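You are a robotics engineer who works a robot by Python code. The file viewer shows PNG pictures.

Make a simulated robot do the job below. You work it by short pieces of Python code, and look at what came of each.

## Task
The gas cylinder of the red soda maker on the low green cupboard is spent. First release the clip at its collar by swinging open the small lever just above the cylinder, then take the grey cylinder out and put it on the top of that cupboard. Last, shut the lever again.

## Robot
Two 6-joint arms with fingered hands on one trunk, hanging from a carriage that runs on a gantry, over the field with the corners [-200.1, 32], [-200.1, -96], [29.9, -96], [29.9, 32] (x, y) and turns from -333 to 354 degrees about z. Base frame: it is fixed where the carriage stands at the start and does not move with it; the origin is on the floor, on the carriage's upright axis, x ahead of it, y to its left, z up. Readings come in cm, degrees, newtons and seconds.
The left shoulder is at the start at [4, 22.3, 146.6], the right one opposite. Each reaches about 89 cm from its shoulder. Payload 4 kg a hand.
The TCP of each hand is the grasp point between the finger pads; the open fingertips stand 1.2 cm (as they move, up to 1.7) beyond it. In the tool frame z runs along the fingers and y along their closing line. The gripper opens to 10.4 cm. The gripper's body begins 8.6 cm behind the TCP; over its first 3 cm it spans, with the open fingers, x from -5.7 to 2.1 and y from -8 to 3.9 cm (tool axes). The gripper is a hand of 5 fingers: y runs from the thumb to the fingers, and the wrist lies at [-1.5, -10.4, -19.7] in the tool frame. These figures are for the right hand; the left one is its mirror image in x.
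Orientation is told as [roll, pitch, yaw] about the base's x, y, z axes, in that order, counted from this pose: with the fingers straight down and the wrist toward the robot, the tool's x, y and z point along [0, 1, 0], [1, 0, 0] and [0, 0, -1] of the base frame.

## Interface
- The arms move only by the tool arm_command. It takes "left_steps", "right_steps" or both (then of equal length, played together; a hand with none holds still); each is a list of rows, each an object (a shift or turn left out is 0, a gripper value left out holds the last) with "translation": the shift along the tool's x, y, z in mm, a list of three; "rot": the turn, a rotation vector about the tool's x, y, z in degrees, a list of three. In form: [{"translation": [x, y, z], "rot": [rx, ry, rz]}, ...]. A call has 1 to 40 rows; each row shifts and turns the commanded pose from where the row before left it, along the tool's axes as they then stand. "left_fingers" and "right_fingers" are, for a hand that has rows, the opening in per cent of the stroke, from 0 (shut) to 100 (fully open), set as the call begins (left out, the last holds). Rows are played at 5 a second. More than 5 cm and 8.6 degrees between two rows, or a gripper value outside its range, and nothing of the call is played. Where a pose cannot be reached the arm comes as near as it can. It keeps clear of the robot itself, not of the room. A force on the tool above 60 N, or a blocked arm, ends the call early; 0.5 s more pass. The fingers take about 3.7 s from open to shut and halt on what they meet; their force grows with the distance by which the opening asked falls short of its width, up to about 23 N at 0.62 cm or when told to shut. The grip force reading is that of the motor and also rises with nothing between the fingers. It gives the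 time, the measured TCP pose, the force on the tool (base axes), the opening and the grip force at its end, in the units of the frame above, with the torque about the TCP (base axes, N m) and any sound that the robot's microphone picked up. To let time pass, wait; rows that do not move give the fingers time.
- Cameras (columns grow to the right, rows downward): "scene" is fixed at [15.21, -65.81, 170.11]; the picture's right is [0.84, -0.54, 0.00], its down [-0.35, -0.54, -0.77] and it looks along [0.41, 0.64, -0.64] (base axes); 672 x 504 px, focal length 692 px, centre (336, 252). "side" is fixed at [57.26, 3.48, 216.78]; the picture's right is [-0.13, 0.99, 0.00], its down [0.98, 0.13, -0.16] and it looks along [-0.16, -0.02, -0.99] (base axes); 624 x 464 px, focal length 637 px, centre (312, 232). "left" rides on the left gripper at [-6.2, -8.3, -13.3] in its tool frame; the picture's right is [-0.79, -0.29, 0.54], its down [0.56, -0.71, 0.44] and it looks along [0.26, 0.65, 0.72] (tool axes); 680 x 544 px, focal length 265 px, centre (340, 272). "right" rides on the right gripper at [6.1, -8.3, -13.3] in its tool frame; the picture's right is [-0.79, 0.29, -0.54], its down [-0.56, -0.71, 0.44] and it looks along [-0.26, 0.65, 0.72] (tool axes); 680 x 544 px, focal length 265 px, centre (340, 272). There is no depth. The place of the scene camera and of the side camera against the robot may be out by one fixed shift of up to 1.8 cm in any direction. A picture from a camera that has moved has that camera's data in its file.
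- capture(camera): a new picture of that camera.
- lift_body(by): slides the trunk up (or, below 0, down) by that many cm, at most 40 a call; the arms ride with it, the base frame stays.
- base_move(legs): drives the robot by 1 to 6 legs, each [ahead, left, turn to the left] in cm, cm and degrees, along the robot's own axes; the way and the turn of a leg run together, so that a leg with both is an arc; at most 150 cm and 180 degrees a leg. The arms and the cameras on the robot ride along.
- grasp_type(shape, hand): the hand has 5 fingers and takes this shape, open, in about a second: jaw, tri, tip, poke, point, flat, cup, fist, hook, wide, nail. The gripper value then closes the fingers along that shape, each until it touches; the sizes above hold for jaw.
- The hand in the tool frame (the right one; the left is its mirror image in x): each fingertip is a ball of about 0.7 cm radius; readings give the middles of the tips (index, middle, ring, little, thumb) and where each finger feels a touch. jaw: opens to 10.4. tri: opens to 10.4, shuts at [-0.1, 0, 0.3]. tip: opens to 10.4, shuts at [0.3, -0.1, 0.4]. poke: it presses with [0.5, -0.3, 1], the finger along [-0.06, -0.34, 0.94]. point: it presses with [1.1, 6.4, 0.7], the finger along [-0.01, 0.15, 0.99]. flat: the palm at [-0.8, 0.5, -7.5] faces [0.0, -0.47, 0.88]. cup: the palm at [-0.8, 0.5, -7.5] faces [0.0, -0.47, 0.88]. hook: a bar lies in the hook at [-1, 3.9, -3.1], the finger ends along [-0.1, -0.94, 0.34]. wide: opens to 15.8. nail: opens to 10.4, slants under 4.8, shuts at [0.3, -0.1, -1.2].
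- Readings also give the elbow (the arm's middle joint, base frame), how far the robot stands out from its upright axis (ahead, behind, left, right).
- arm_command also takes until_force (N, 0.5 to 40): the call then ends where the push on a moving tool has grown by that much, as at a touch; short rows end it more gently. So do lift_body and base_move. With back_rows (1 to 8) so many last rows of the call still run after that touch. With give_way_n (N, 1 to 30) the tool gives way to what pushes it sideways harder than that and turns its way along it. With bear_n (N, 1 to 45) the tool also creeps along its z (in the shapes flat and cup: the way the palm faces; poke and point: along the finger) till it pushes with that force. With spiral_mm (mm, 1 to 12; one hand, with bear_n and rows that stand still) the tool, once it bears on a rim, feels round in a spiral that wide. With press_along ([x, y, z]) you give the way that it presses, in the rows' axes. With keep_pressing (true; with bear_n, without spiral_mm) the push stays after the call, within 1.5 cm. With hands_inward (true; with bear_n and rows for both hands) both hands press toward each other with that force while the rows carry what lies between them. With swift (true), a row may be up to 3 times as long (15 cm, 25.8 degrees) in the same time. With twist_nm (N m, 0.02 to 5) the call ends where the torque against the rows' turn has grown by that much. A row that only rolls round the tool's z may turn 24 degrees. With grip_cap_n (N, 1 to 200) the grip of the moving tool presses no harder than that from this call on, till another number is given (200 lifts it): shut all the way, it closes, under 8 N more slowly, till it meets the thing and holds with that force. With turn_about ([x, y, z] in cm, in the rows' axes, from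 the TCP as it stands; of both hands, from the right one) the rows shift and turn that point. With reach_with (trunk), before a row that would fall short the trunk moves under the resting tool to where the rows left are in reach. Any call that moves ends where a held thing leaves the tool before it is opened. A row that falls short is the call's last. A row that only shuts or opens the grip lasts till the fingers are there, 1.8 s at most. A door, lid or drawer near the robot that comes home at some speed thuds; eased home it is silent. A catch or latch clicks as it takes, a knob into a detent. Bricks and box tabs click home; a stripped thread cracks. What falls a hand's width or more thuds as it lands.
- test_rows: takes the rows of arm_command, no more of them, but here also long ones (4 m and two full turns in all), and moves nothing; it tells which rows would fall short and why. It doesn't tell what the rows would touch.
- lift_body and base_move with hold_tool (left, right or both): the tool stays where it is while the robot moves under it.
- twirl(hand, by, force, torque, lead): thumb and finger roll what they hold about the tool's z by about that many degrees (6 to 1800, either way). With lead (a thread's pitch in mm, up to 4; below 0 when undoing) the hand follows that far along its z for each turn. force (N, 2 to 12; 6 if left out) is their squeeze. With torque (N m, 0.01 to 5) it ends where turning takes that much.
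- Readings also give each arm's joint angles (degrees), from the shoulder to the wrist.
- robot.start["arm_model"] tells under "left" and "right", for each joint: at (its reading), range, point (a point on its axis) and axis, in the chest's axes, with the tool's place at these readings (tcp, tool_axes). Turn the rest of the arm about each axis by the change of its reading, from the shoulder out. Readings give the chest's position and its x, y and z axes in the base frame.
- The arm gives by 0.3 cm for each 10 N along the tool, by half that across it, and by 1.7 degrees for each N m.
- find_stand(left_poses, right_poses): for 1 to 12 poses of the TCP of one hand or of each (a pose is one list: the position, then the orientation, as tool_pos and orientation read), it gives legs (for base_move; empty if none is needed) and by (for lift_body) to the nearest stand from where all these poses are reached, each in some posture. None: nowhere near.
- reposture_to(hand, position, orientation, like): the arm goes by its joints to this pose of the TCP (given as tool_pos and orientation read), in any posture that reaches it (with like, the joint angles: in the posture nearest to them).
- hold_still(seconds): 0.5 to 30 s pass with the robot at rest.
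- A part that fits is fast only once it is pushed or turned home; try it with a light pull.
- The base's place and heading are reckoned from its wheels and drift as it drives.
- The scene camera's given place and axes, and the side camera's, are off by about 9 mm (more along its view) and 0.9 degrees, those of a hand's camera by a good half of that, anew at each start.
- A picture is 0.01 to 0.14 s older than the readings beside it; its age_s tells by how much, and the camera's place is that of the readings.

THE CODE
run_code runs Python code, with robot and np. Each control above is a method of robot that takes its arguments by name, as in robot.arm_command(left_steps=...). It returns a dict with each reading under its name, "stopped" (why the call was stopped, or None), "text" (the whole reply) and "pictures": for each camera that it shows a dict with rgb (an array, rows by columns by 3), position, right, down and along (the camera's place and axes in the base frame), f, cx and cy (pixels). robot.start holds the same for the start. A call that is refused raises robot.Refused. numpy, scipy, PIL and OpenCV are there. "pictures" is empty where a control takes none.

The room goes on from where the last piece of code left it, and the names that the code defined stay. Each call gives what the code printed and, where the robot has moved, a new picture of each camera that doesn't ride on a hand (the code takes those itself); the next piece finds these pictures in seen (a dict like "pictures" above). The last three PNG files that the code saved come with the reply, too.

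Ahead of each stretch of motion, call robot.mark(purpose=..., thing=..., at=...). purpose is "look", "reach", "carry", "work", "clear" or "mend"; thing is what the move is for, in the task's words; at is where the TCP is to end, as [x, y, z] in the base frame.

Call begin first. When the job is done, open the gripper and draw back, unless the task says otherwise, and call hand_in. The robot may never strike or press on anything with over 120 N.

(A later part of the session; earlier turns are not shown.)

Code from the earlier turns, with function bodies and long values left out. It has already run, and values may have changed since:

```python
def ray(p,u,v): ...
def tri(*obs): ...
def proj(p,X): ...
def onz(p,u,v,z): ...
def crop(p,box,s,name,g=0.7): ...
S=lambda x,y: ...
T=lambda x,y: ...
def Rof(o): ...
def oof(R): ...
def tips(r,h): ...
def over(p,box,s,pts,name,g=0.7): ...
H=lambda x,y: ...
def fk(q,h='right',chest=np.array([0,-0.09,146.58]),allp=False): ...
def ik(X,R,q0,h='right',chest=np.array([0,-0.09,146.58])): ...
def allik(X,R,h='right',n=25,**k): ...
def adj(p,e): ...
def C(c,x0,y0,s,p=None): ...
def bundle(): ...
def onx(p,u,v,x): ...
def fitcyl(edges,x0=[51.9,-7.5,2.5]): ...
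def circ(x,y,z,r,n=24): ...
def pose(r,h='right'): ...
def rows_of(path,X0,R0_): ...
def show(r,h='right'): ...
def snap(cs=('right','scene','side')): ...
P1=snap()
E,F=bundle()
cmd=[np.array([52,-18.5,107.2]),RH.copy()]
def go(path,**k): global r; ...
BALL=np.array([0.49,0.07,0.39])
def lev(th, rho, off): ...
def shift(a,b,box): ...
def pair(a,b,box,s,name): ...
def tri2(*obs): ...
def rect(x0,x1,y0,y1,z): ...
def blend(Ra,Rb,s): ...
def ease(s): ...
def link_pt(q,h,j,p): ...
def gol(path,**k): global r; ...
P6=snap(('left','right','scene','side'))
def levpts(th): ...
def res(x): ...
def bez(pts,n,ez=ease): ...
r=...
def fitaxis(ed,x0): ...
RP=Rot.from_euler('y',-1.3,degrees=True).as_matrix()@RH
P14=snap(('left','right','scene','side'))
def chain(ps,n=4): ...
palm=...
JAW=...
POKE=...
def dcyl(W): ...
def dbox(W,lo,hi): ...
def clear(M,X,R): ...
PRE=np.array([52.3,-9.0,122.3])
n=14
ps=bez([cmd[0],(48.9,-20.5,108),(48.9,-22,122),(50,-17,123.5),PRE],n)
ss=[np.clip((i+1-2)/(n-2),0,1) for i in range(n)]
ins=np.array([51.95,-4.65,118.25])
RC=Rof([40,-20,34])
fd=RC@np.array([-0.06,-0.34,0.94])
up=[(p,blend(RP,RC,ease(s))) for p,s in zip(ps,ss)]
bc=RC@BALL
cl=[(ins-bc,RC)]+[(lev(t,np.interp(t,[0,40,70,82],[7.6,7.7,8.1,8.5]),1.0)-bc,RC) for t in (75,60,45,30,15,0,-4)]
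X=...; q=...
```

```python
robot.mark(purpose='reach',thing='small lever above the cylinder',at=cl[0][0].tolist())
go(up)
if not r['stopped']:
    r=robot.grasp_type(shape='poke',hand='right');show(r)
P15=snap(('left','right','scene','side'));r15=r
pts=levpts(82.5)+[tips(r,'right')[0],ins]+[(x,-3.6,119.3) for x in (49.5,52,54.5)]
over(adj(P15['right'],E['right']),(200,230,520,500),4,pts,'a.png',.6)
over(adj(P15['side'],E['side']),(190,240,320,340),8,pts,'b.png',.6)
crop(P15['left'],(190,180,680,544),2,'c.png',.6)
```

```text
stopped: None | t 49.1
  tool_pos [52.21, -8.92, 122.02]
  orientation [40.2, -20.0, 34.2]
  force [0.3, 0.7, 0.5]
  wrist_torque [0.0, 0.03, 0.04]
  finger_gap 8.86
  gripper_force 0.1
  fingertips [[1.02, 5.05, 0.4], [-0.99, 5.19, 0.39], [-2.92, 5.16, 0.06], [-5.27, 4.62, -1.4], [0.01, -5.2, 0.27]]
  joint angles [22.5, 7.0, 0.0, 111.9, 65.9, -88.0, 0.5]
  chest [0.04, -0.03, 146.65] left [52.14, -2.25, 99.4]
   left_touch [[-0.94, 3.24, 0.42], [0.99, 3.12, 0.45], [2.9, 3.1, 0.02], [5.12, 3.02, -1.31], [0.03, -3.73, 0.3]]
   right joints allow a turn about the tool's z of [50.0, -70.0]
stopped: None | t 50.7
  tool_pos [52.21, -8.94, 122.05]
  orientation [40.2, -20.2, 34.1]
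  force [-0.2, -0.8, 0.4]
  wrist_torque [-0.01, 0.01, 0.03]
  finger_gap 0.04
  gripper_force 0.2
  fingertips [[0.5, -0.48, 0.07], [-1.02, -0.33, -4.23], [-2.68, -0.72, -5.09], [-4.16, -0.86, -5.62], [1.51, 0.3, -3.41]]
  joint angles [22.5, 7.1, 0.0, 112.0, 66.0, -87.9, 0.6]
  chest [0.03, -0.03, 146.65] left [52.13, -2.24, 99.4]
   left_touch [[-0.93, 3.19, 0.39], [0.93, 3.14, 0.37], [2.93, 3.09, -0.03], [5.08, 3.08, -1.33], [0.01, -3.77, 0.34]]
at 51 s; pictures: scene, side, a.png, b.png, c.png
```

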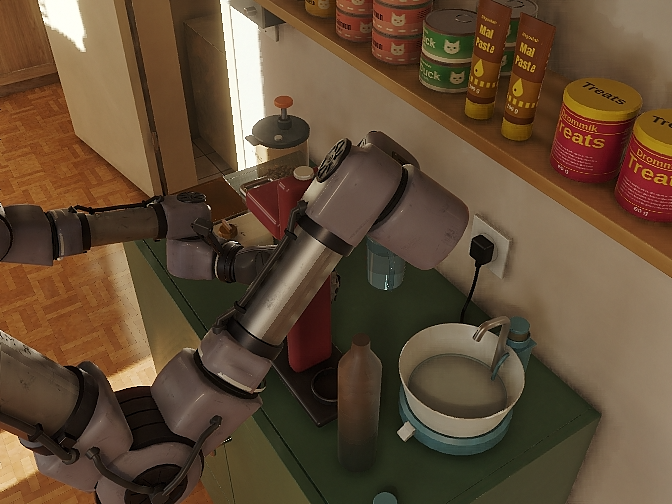

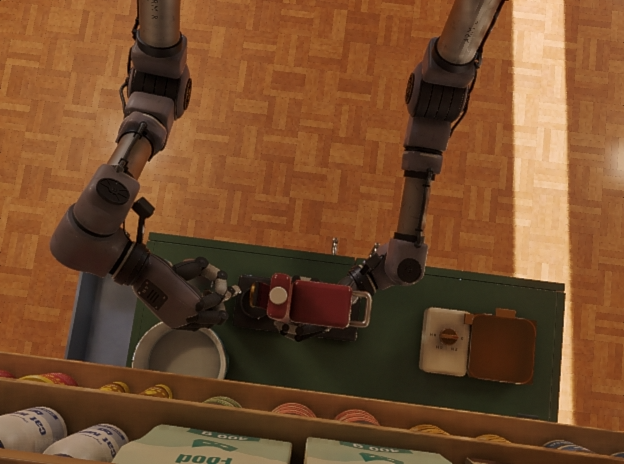

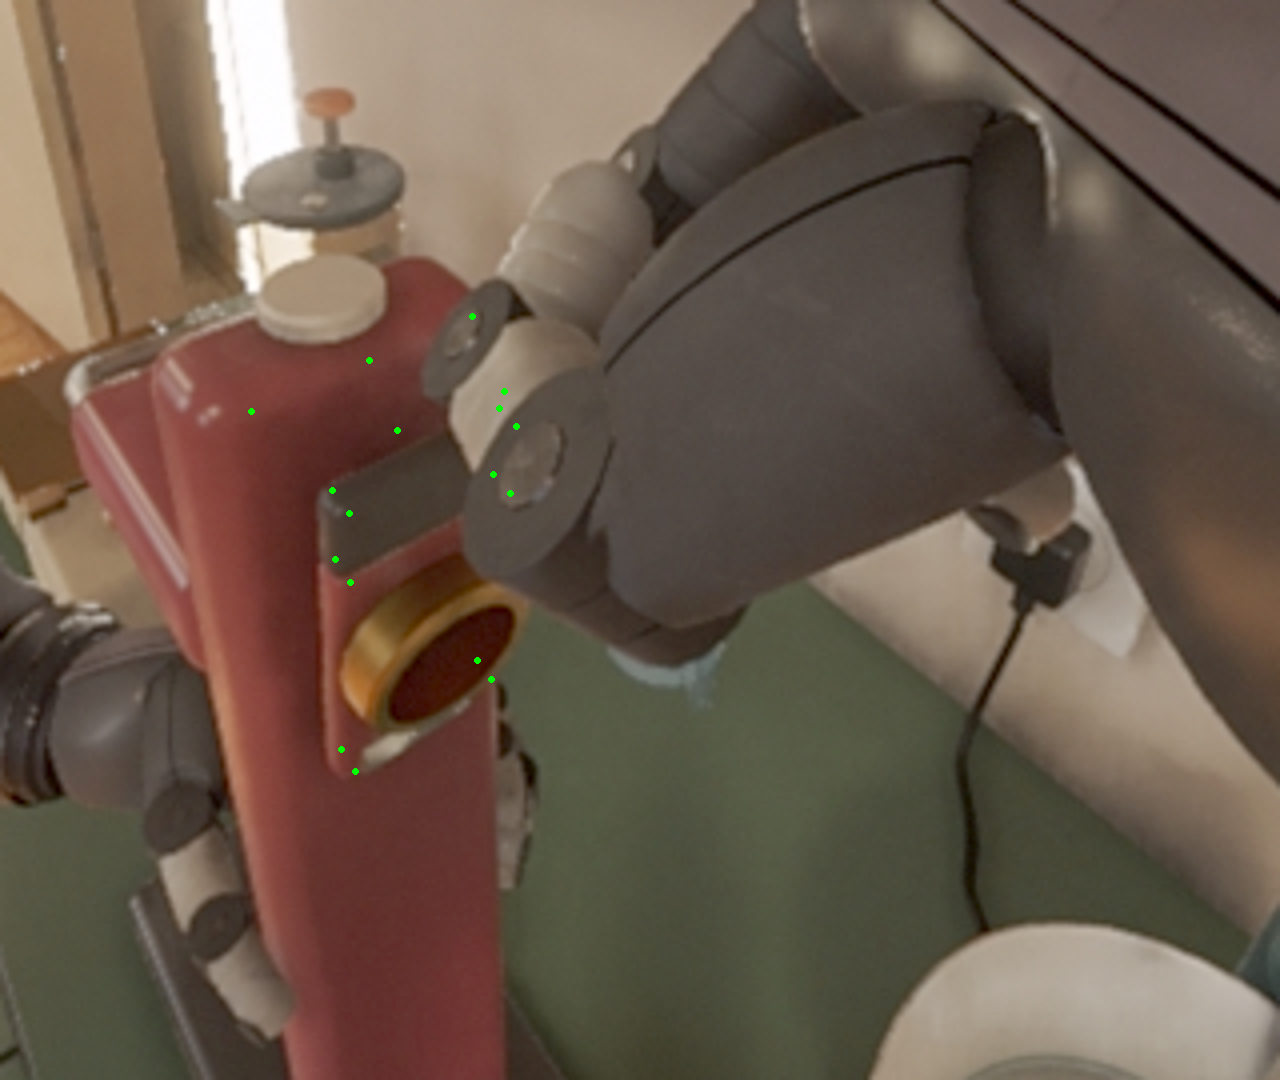

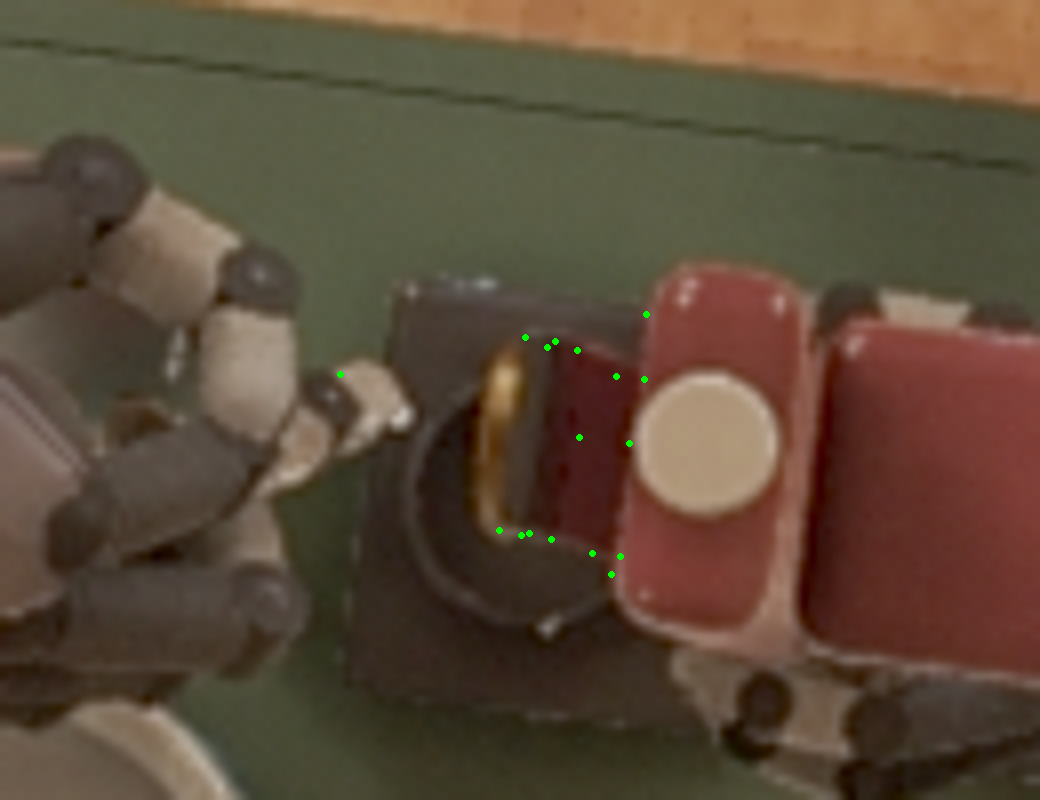

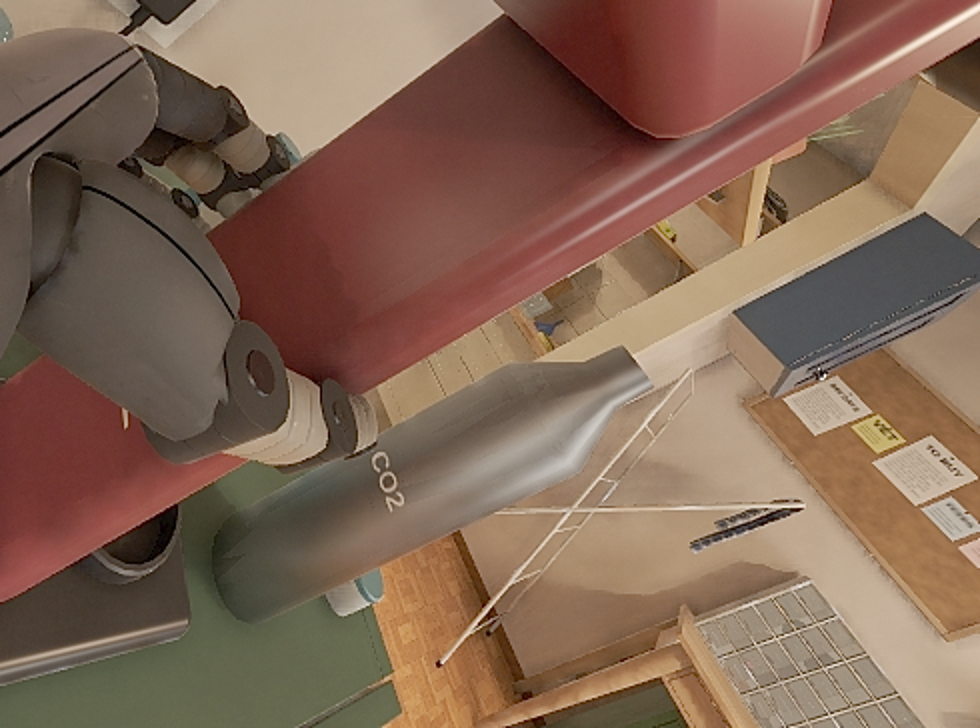

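```python
t=robot.test_rows(right_steps=[{'translation':[0,0,0]}]);print(t['text'])
import re,json
tp=np.array(json.loads(re.search(r'\(base frame\): (\[\[.*\]\])',t['text']).group(1)))
print(np.round((tp-cmd[0])@cmd[1],2), tips(r15,'right')[0], cmd[0]+RC@BALL)
P16=snap(('right','side'))
pts=levpts(82.5)+[tp[0],pose(r15)[0]+RC@BALL,ins]
over(adj(P16['right'],E['right']),(200,230,520,500),4,pts,'a.png',.6)
over(adj(P16['side'],E['side']),(190,240,320,340),8,pts,'b.png',.6)
```

```text
every row is in reach
right fingertips at the last pose, as now bent (base frame): [[51.6, -8.9, 122.3], [53.2, -12.5, 124.5], [54.1, -14.2, 124.1], [54.9, -15.5, 123.4], [52.1, -10.3, 125.7]]
[[ 0.48 -0.49  0.17]
 [-1.01 -0.39 -4.09]
 [-2.68 -0.71 -5.08]
 [-4.25 -1.01 -5.58]
 [ 1.51  0.32 -3.3 ]] [ 51.52055063  -8.89103274 122.13695843] [ 51.9998548   -8.44729902 122.33917251]
at 51 s; pictures: scene, side, a.png, b.png
```

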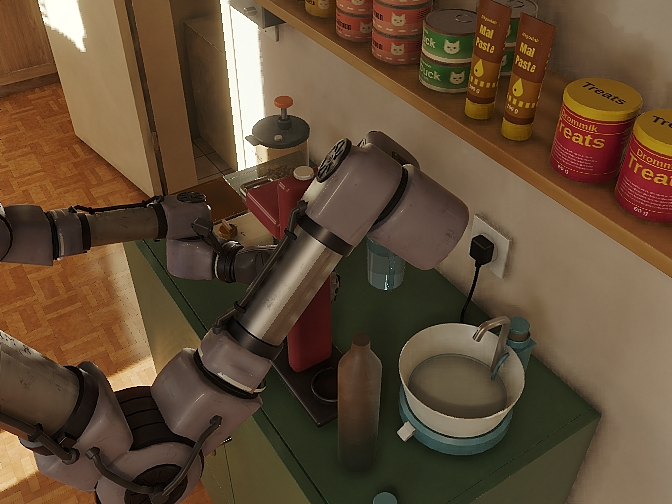

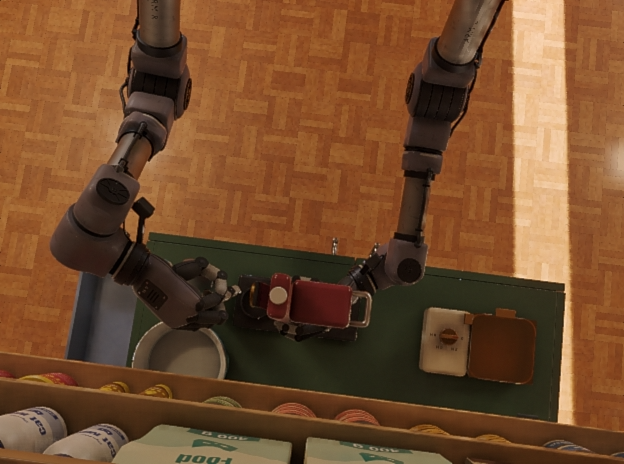

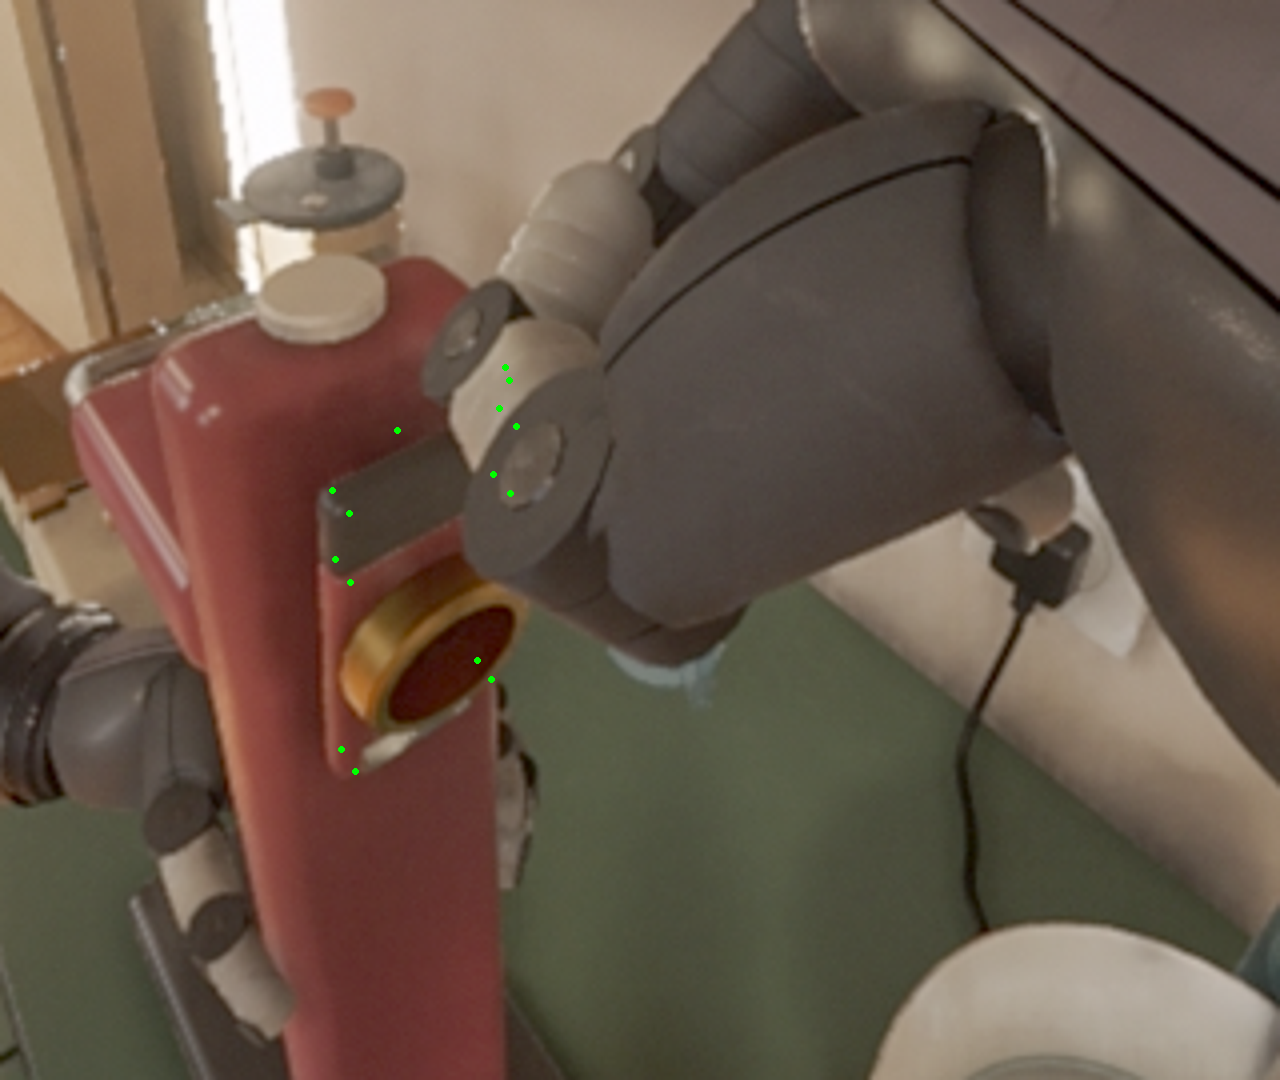

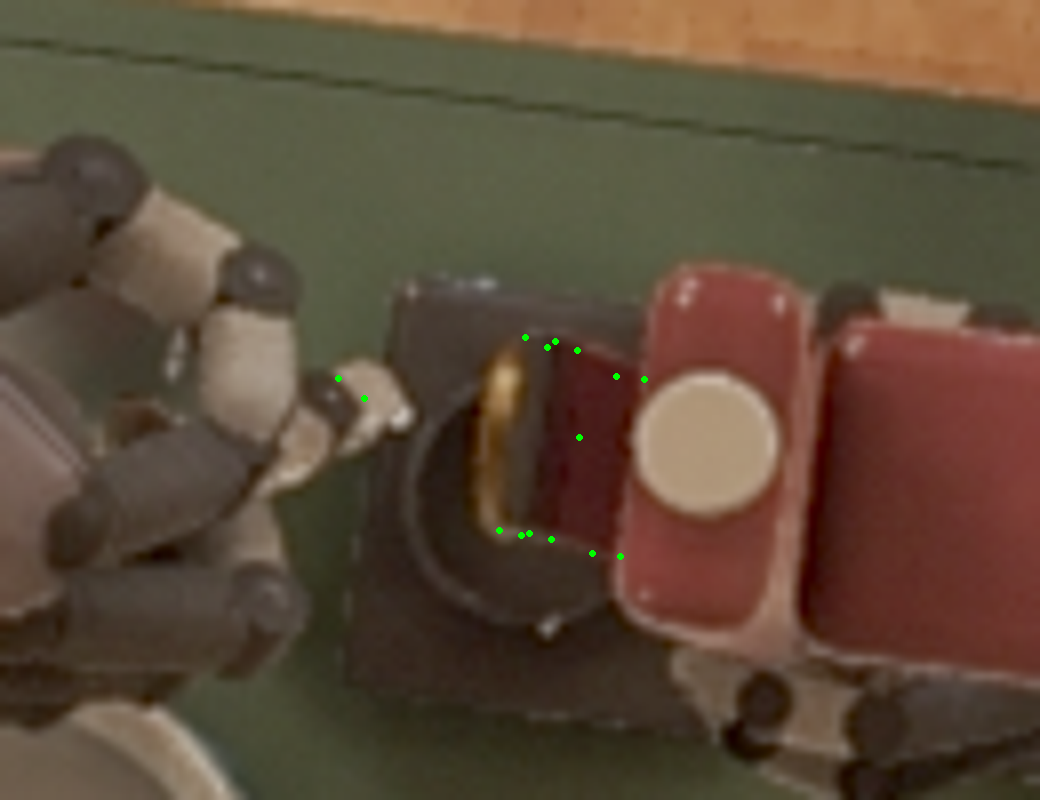

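```python
bc=RC@np.array([0.5,-0.48,0.1])
T1=np.array([51.9,-5.2,119.9])-bc
go([(p,RC) for p in bez([cmd[0],(52.5,-6.3,121.8),T1],5)])
P17=snap(('right','side','left','scene'));r17=r
pts=levpts(82.5)+list(tips(r,'right'));print(tips(r,'right'))
over(adj(P17['right'],E['right']),(200,230,520,500),4,pts,'a.png',.6)
over(adj(P17['side'],E['side']),(215,260,305,330),12,pts,'b.png',.6)
over(adj(P17['left'],E['left']),(480,160,680,360),5,pts,'c.png',.6)
```

```text
stopped: None | t 52.2
  tool_pos [52.63, -5.25, 119.88]
  orientation [40.2, -20.2, 34.1]
  force [-0.3, 0.1, -0.3]
  wrist_torque [-0.01, 0.02, -0.02]
  finger_gap 0.04
  gripper_force 0.0
  fingertips [[0.55, -0.15, 0.18], [-1.02, -0.38, -4.76], [-2.58, -0.71, -5.55], [-4.16, -1.02, -6.11], [0.82, -0.44, -4.06]]
  joint angles [21.4, -1.1, 0.0, 109.4, 58.4, -88.8, -4.0]
  chest [0.03, -0.03, 146.65] left [52.13, -2.23, 99.4]
   left_touch [[-0.91, 3.17, 0.44], [1.01, 3.18, 0.44], [2.96, 3.07, 0.01], [5.1, 3.02, -1.32], [-0.06, -3.83, 0.3]]
   right joints allow a turn about the tool's z of [30.0, -70.0]
[[ 52.15058213  -4.92696817 120.03234481]
 [ 53.64267109  -9.21554153 122.54296408]
 [ 54.45548464 -10.71994689 122.05031954]
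 [ 55.26309612 -12.06704141 121.38759784]
 [ 52.36811527  -7.83564283 123.13506798]]
at 52 s; pictures: scene, side, a.png, b.png, c.png
```

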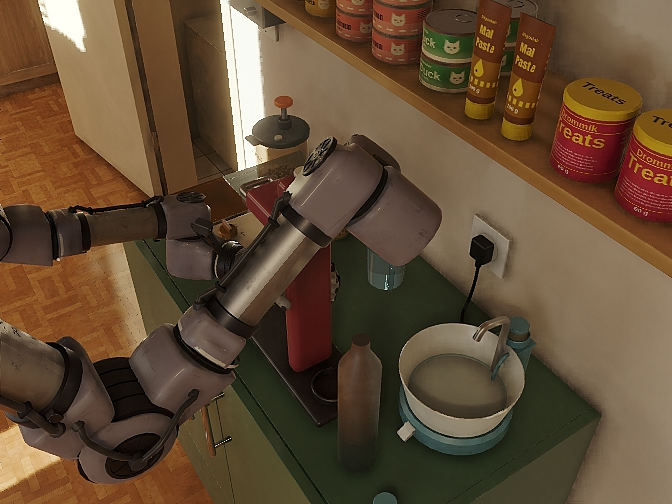

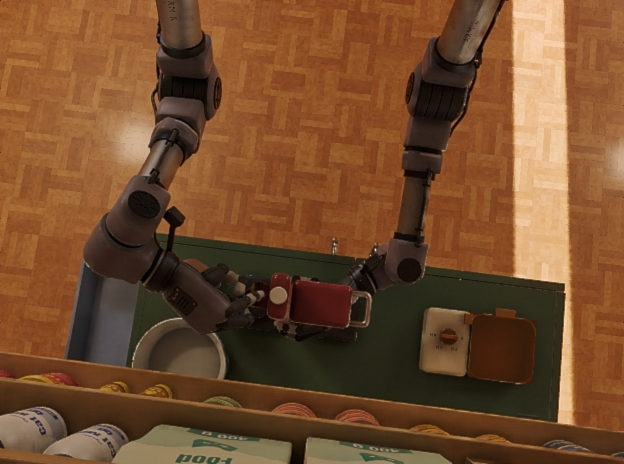

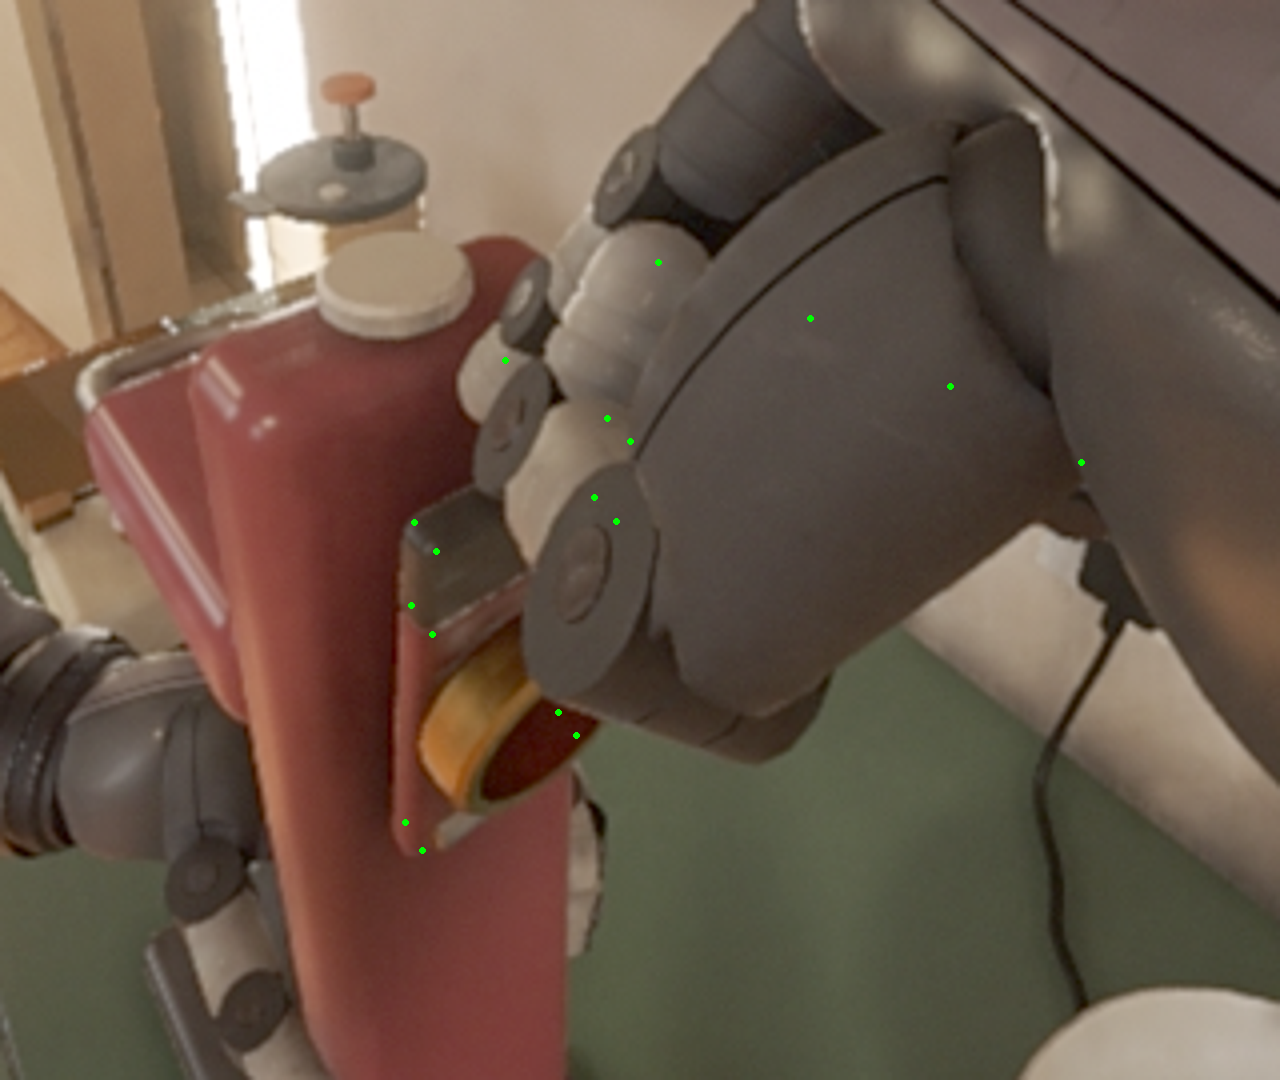

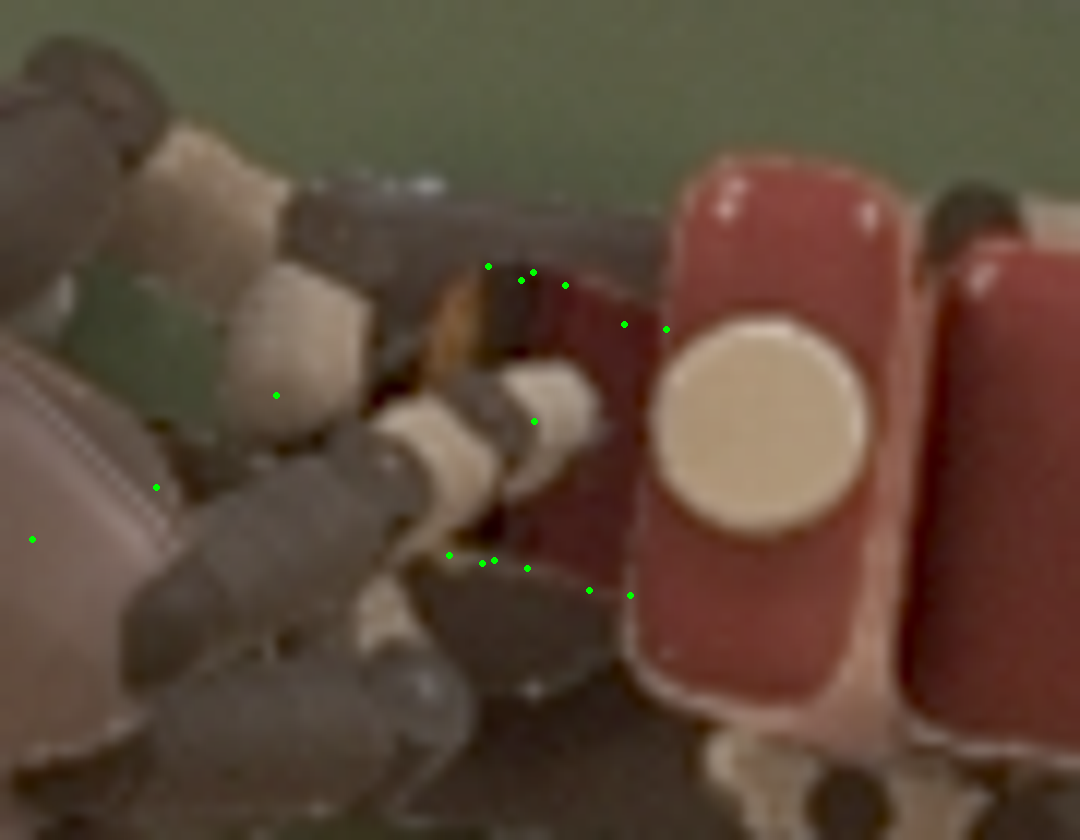

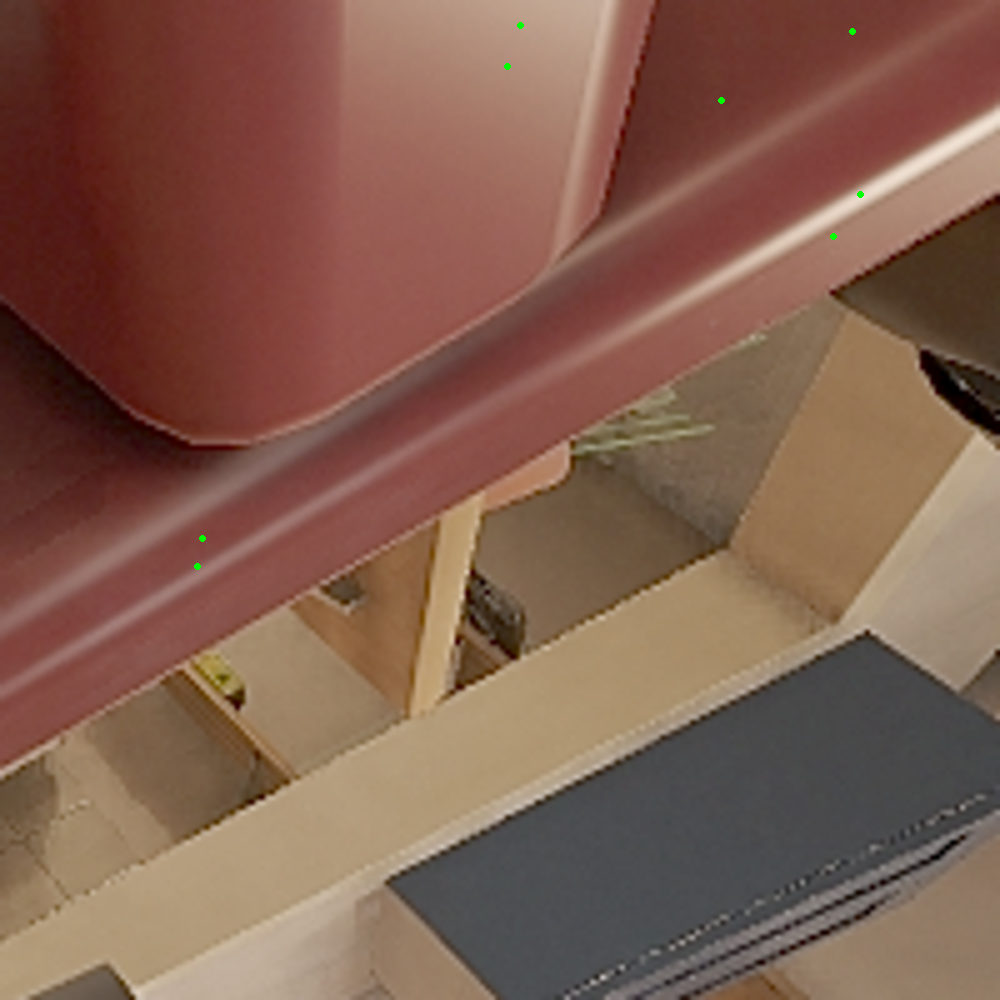

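```python
bc=RC@np.array([0.53,-0.12,0.21])
ins=np.array([52.0,-4.65,118.2])
dip=[(np.array([52.1,-4.7,119.3])-bc,RC),(np.array([52.0,-4.58,118.7])-bc,RC),(ins-bc,RC)]
def cpt(t): return lev(t,np.interp(t,[0,40,70,82],[7.55,7.7,8.1,8.5]),1.0)-bc
arc=[(cpt(t),RC) for t in np.linspace(79,8,21)]
print(robot.test_rows(right_steps=rows_of(dip+arc,*cmd))['text'])
robot.mark(purpose='work',thing='small lever above the cylinder',at=cpt(0).tolist())
go(dip+arc,until_force=7)
P18=snap(('right','side','left','scene'));r18=r
pts=levpts(8)+list(tips(r,'right'))[:1];print(tips(r,'right')[0],r['left_force'])
over(adj(P18['right'],E['right']),(200,230,520,500),4,pts,'a.png',.6)
over(adj(P18['side'],E['side']),(190,250,310,330),9,pts,'b.png',.6)
over(adj(P18['left'],E['left']),(440,230,640,420),5,pts,'c.png',.6)
```

```text
every row is in reach
right fingertips at the last pose, as now bent (base frame): [[52.0, -11.9, 111.5], [53.5, -16.1, 114.1], [54.4, -17.6, 113.6], [55.2, -19.1, 113.0], [52.2, -14.8, 114.6]]
stopped: None | t 57.6
  tool_pos [52.4, -12.29, 111.36]
  orientation [40.2, -20.2, 34.1]
  force [0.5, -1.3, 0.7]
  wrist_torque [-0.02, -0.02, 0.01]
  finger_gap 0.04
  gripper_force 0.0
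  fingertips [[0.49, -0.01, 0.34], [-1.02, -0.38, -4.76], [-2.58, -0.71, -5.55], [-4.16, -1.02, -6.11], [0.57, -0.33, -4.1]]
  joint angles [16.8, 11.7, 0.0, 99.2, 72.1, -79.3, -16.0]
  chest [0.04, -0.03, 146.65] left [52.14, -2.24, 99.4]
   left_touch [[-0.85, 3.2, 0.33], [1.05, 3.15, 0.26], [2.9, 3.08, 0.04], [5.07, 3.1, -1.36], [0.01, -3.81, 0.33]]
   right joints allow a turn about the tool's z of [80.0, -70.0]
[ 52.04318973 -11.81458305 111.40965035] [0.1, 0.3, 1.6]
at 58 s; pictures: scene, side, a.png, b.png, c.png
```

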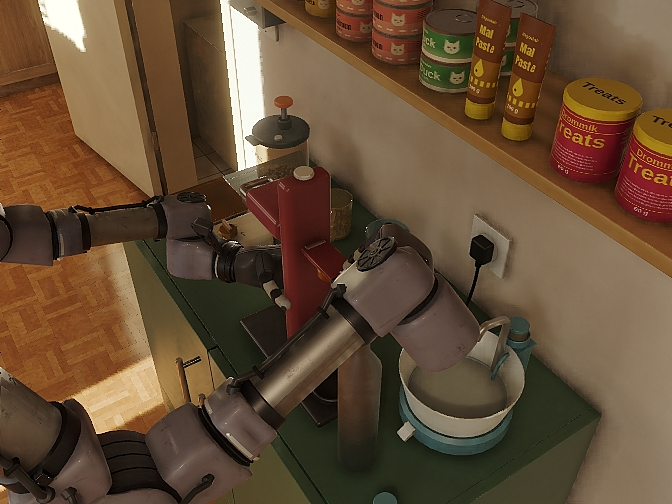

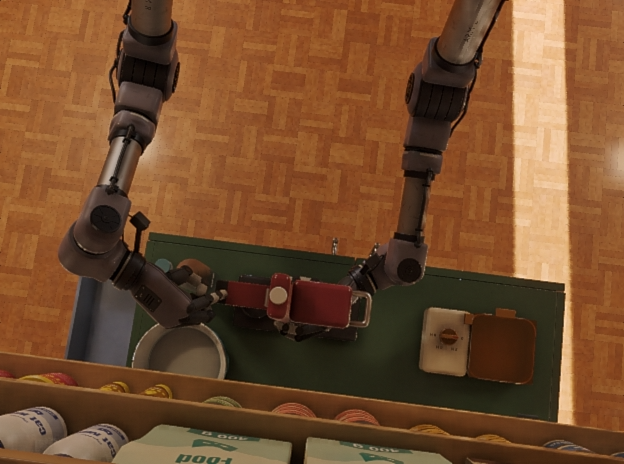

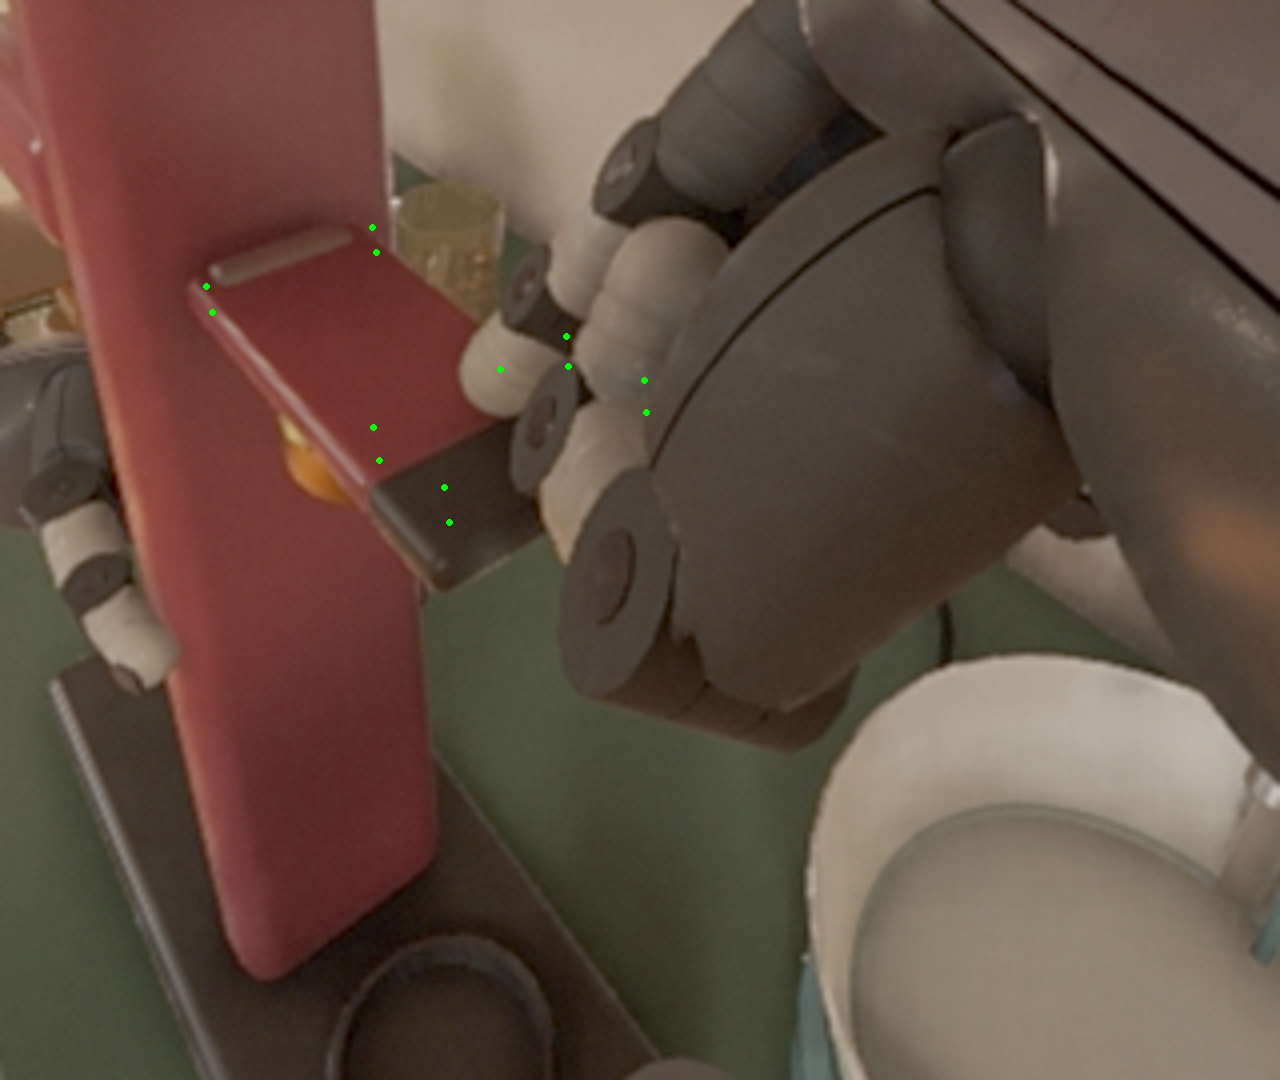

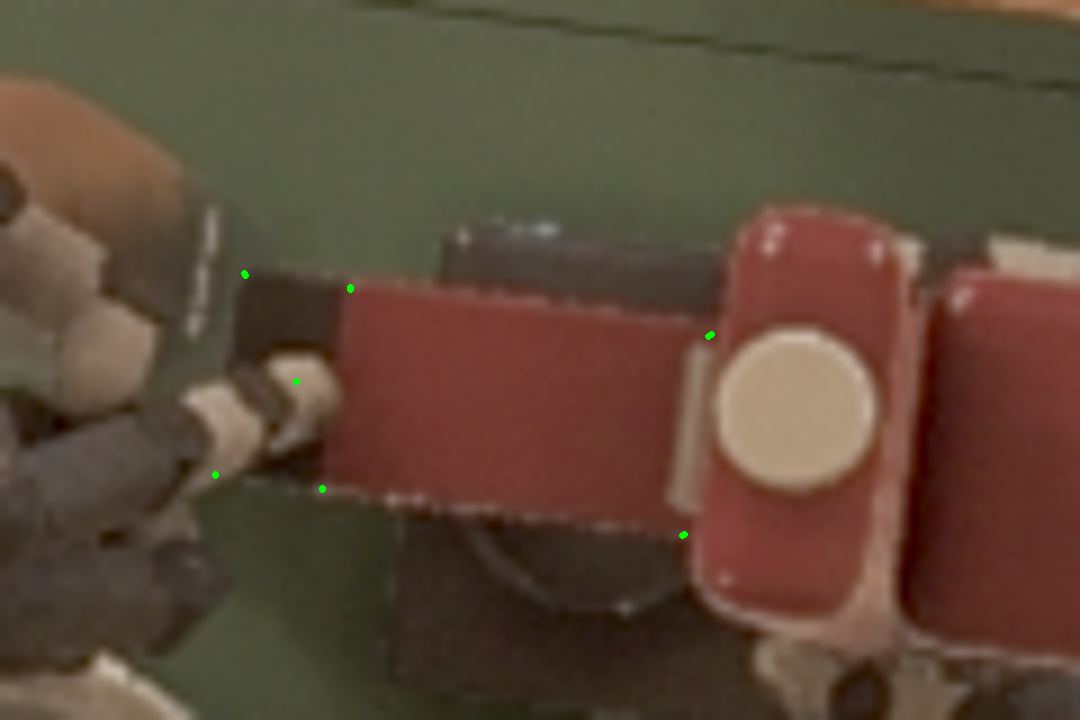

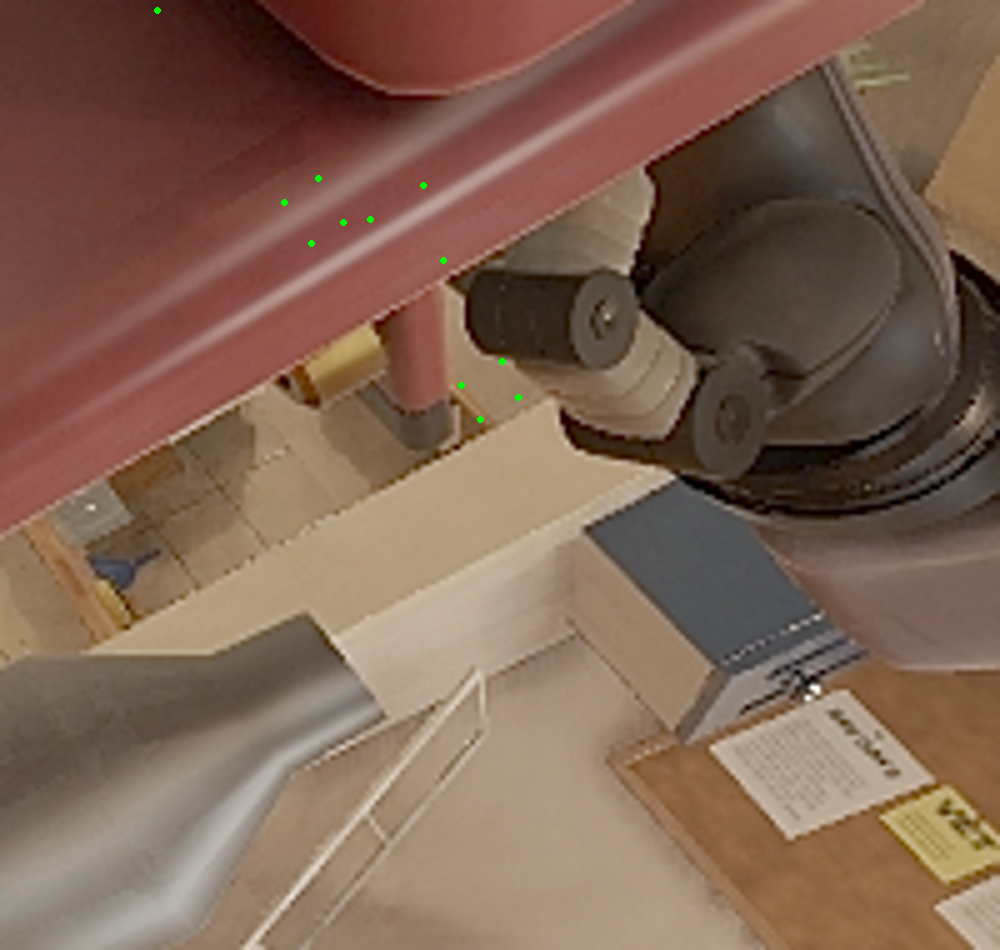

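```python
pair(P6['left'],P18['left'],(480,270,560,335),9,'a.png')
pair(P1['scene'],P18['scene'],(290,225,370,300),9,'b.png')
over(adj(P18['right'],E['right']),(230,270,370,400),8,[p+np.array([-0.15,0.05,0]) for p in levpts(0)],'c.png',.6)
print(r18['text'][-400:])
```

```text
, -4.1]]
right_joint angles: [16.8, 11.7, 0.0, 99.2, 72.1, -79.3, -16.0]
right_elbow: [16.42, -29.37, 115.25]
right joints allow a turn about the tool's z of: [80.0, -70.0]
trunk travel left (down, up): [-71.8, 8.2]
robot x, y, heading: [-0.0, 0.17, -0.2]
stands out: [59.4, 9.4, 28.2, 37.1]
chest position: [0.04, -0.03, 146.65]
chest axes: [[1.0, 0.0, 0.0001], [0.0, 1.0, 0.0], [-0.0001, 0.0, 1.0]]
at 58 s; pictures: a.png, b.png, c.png
```

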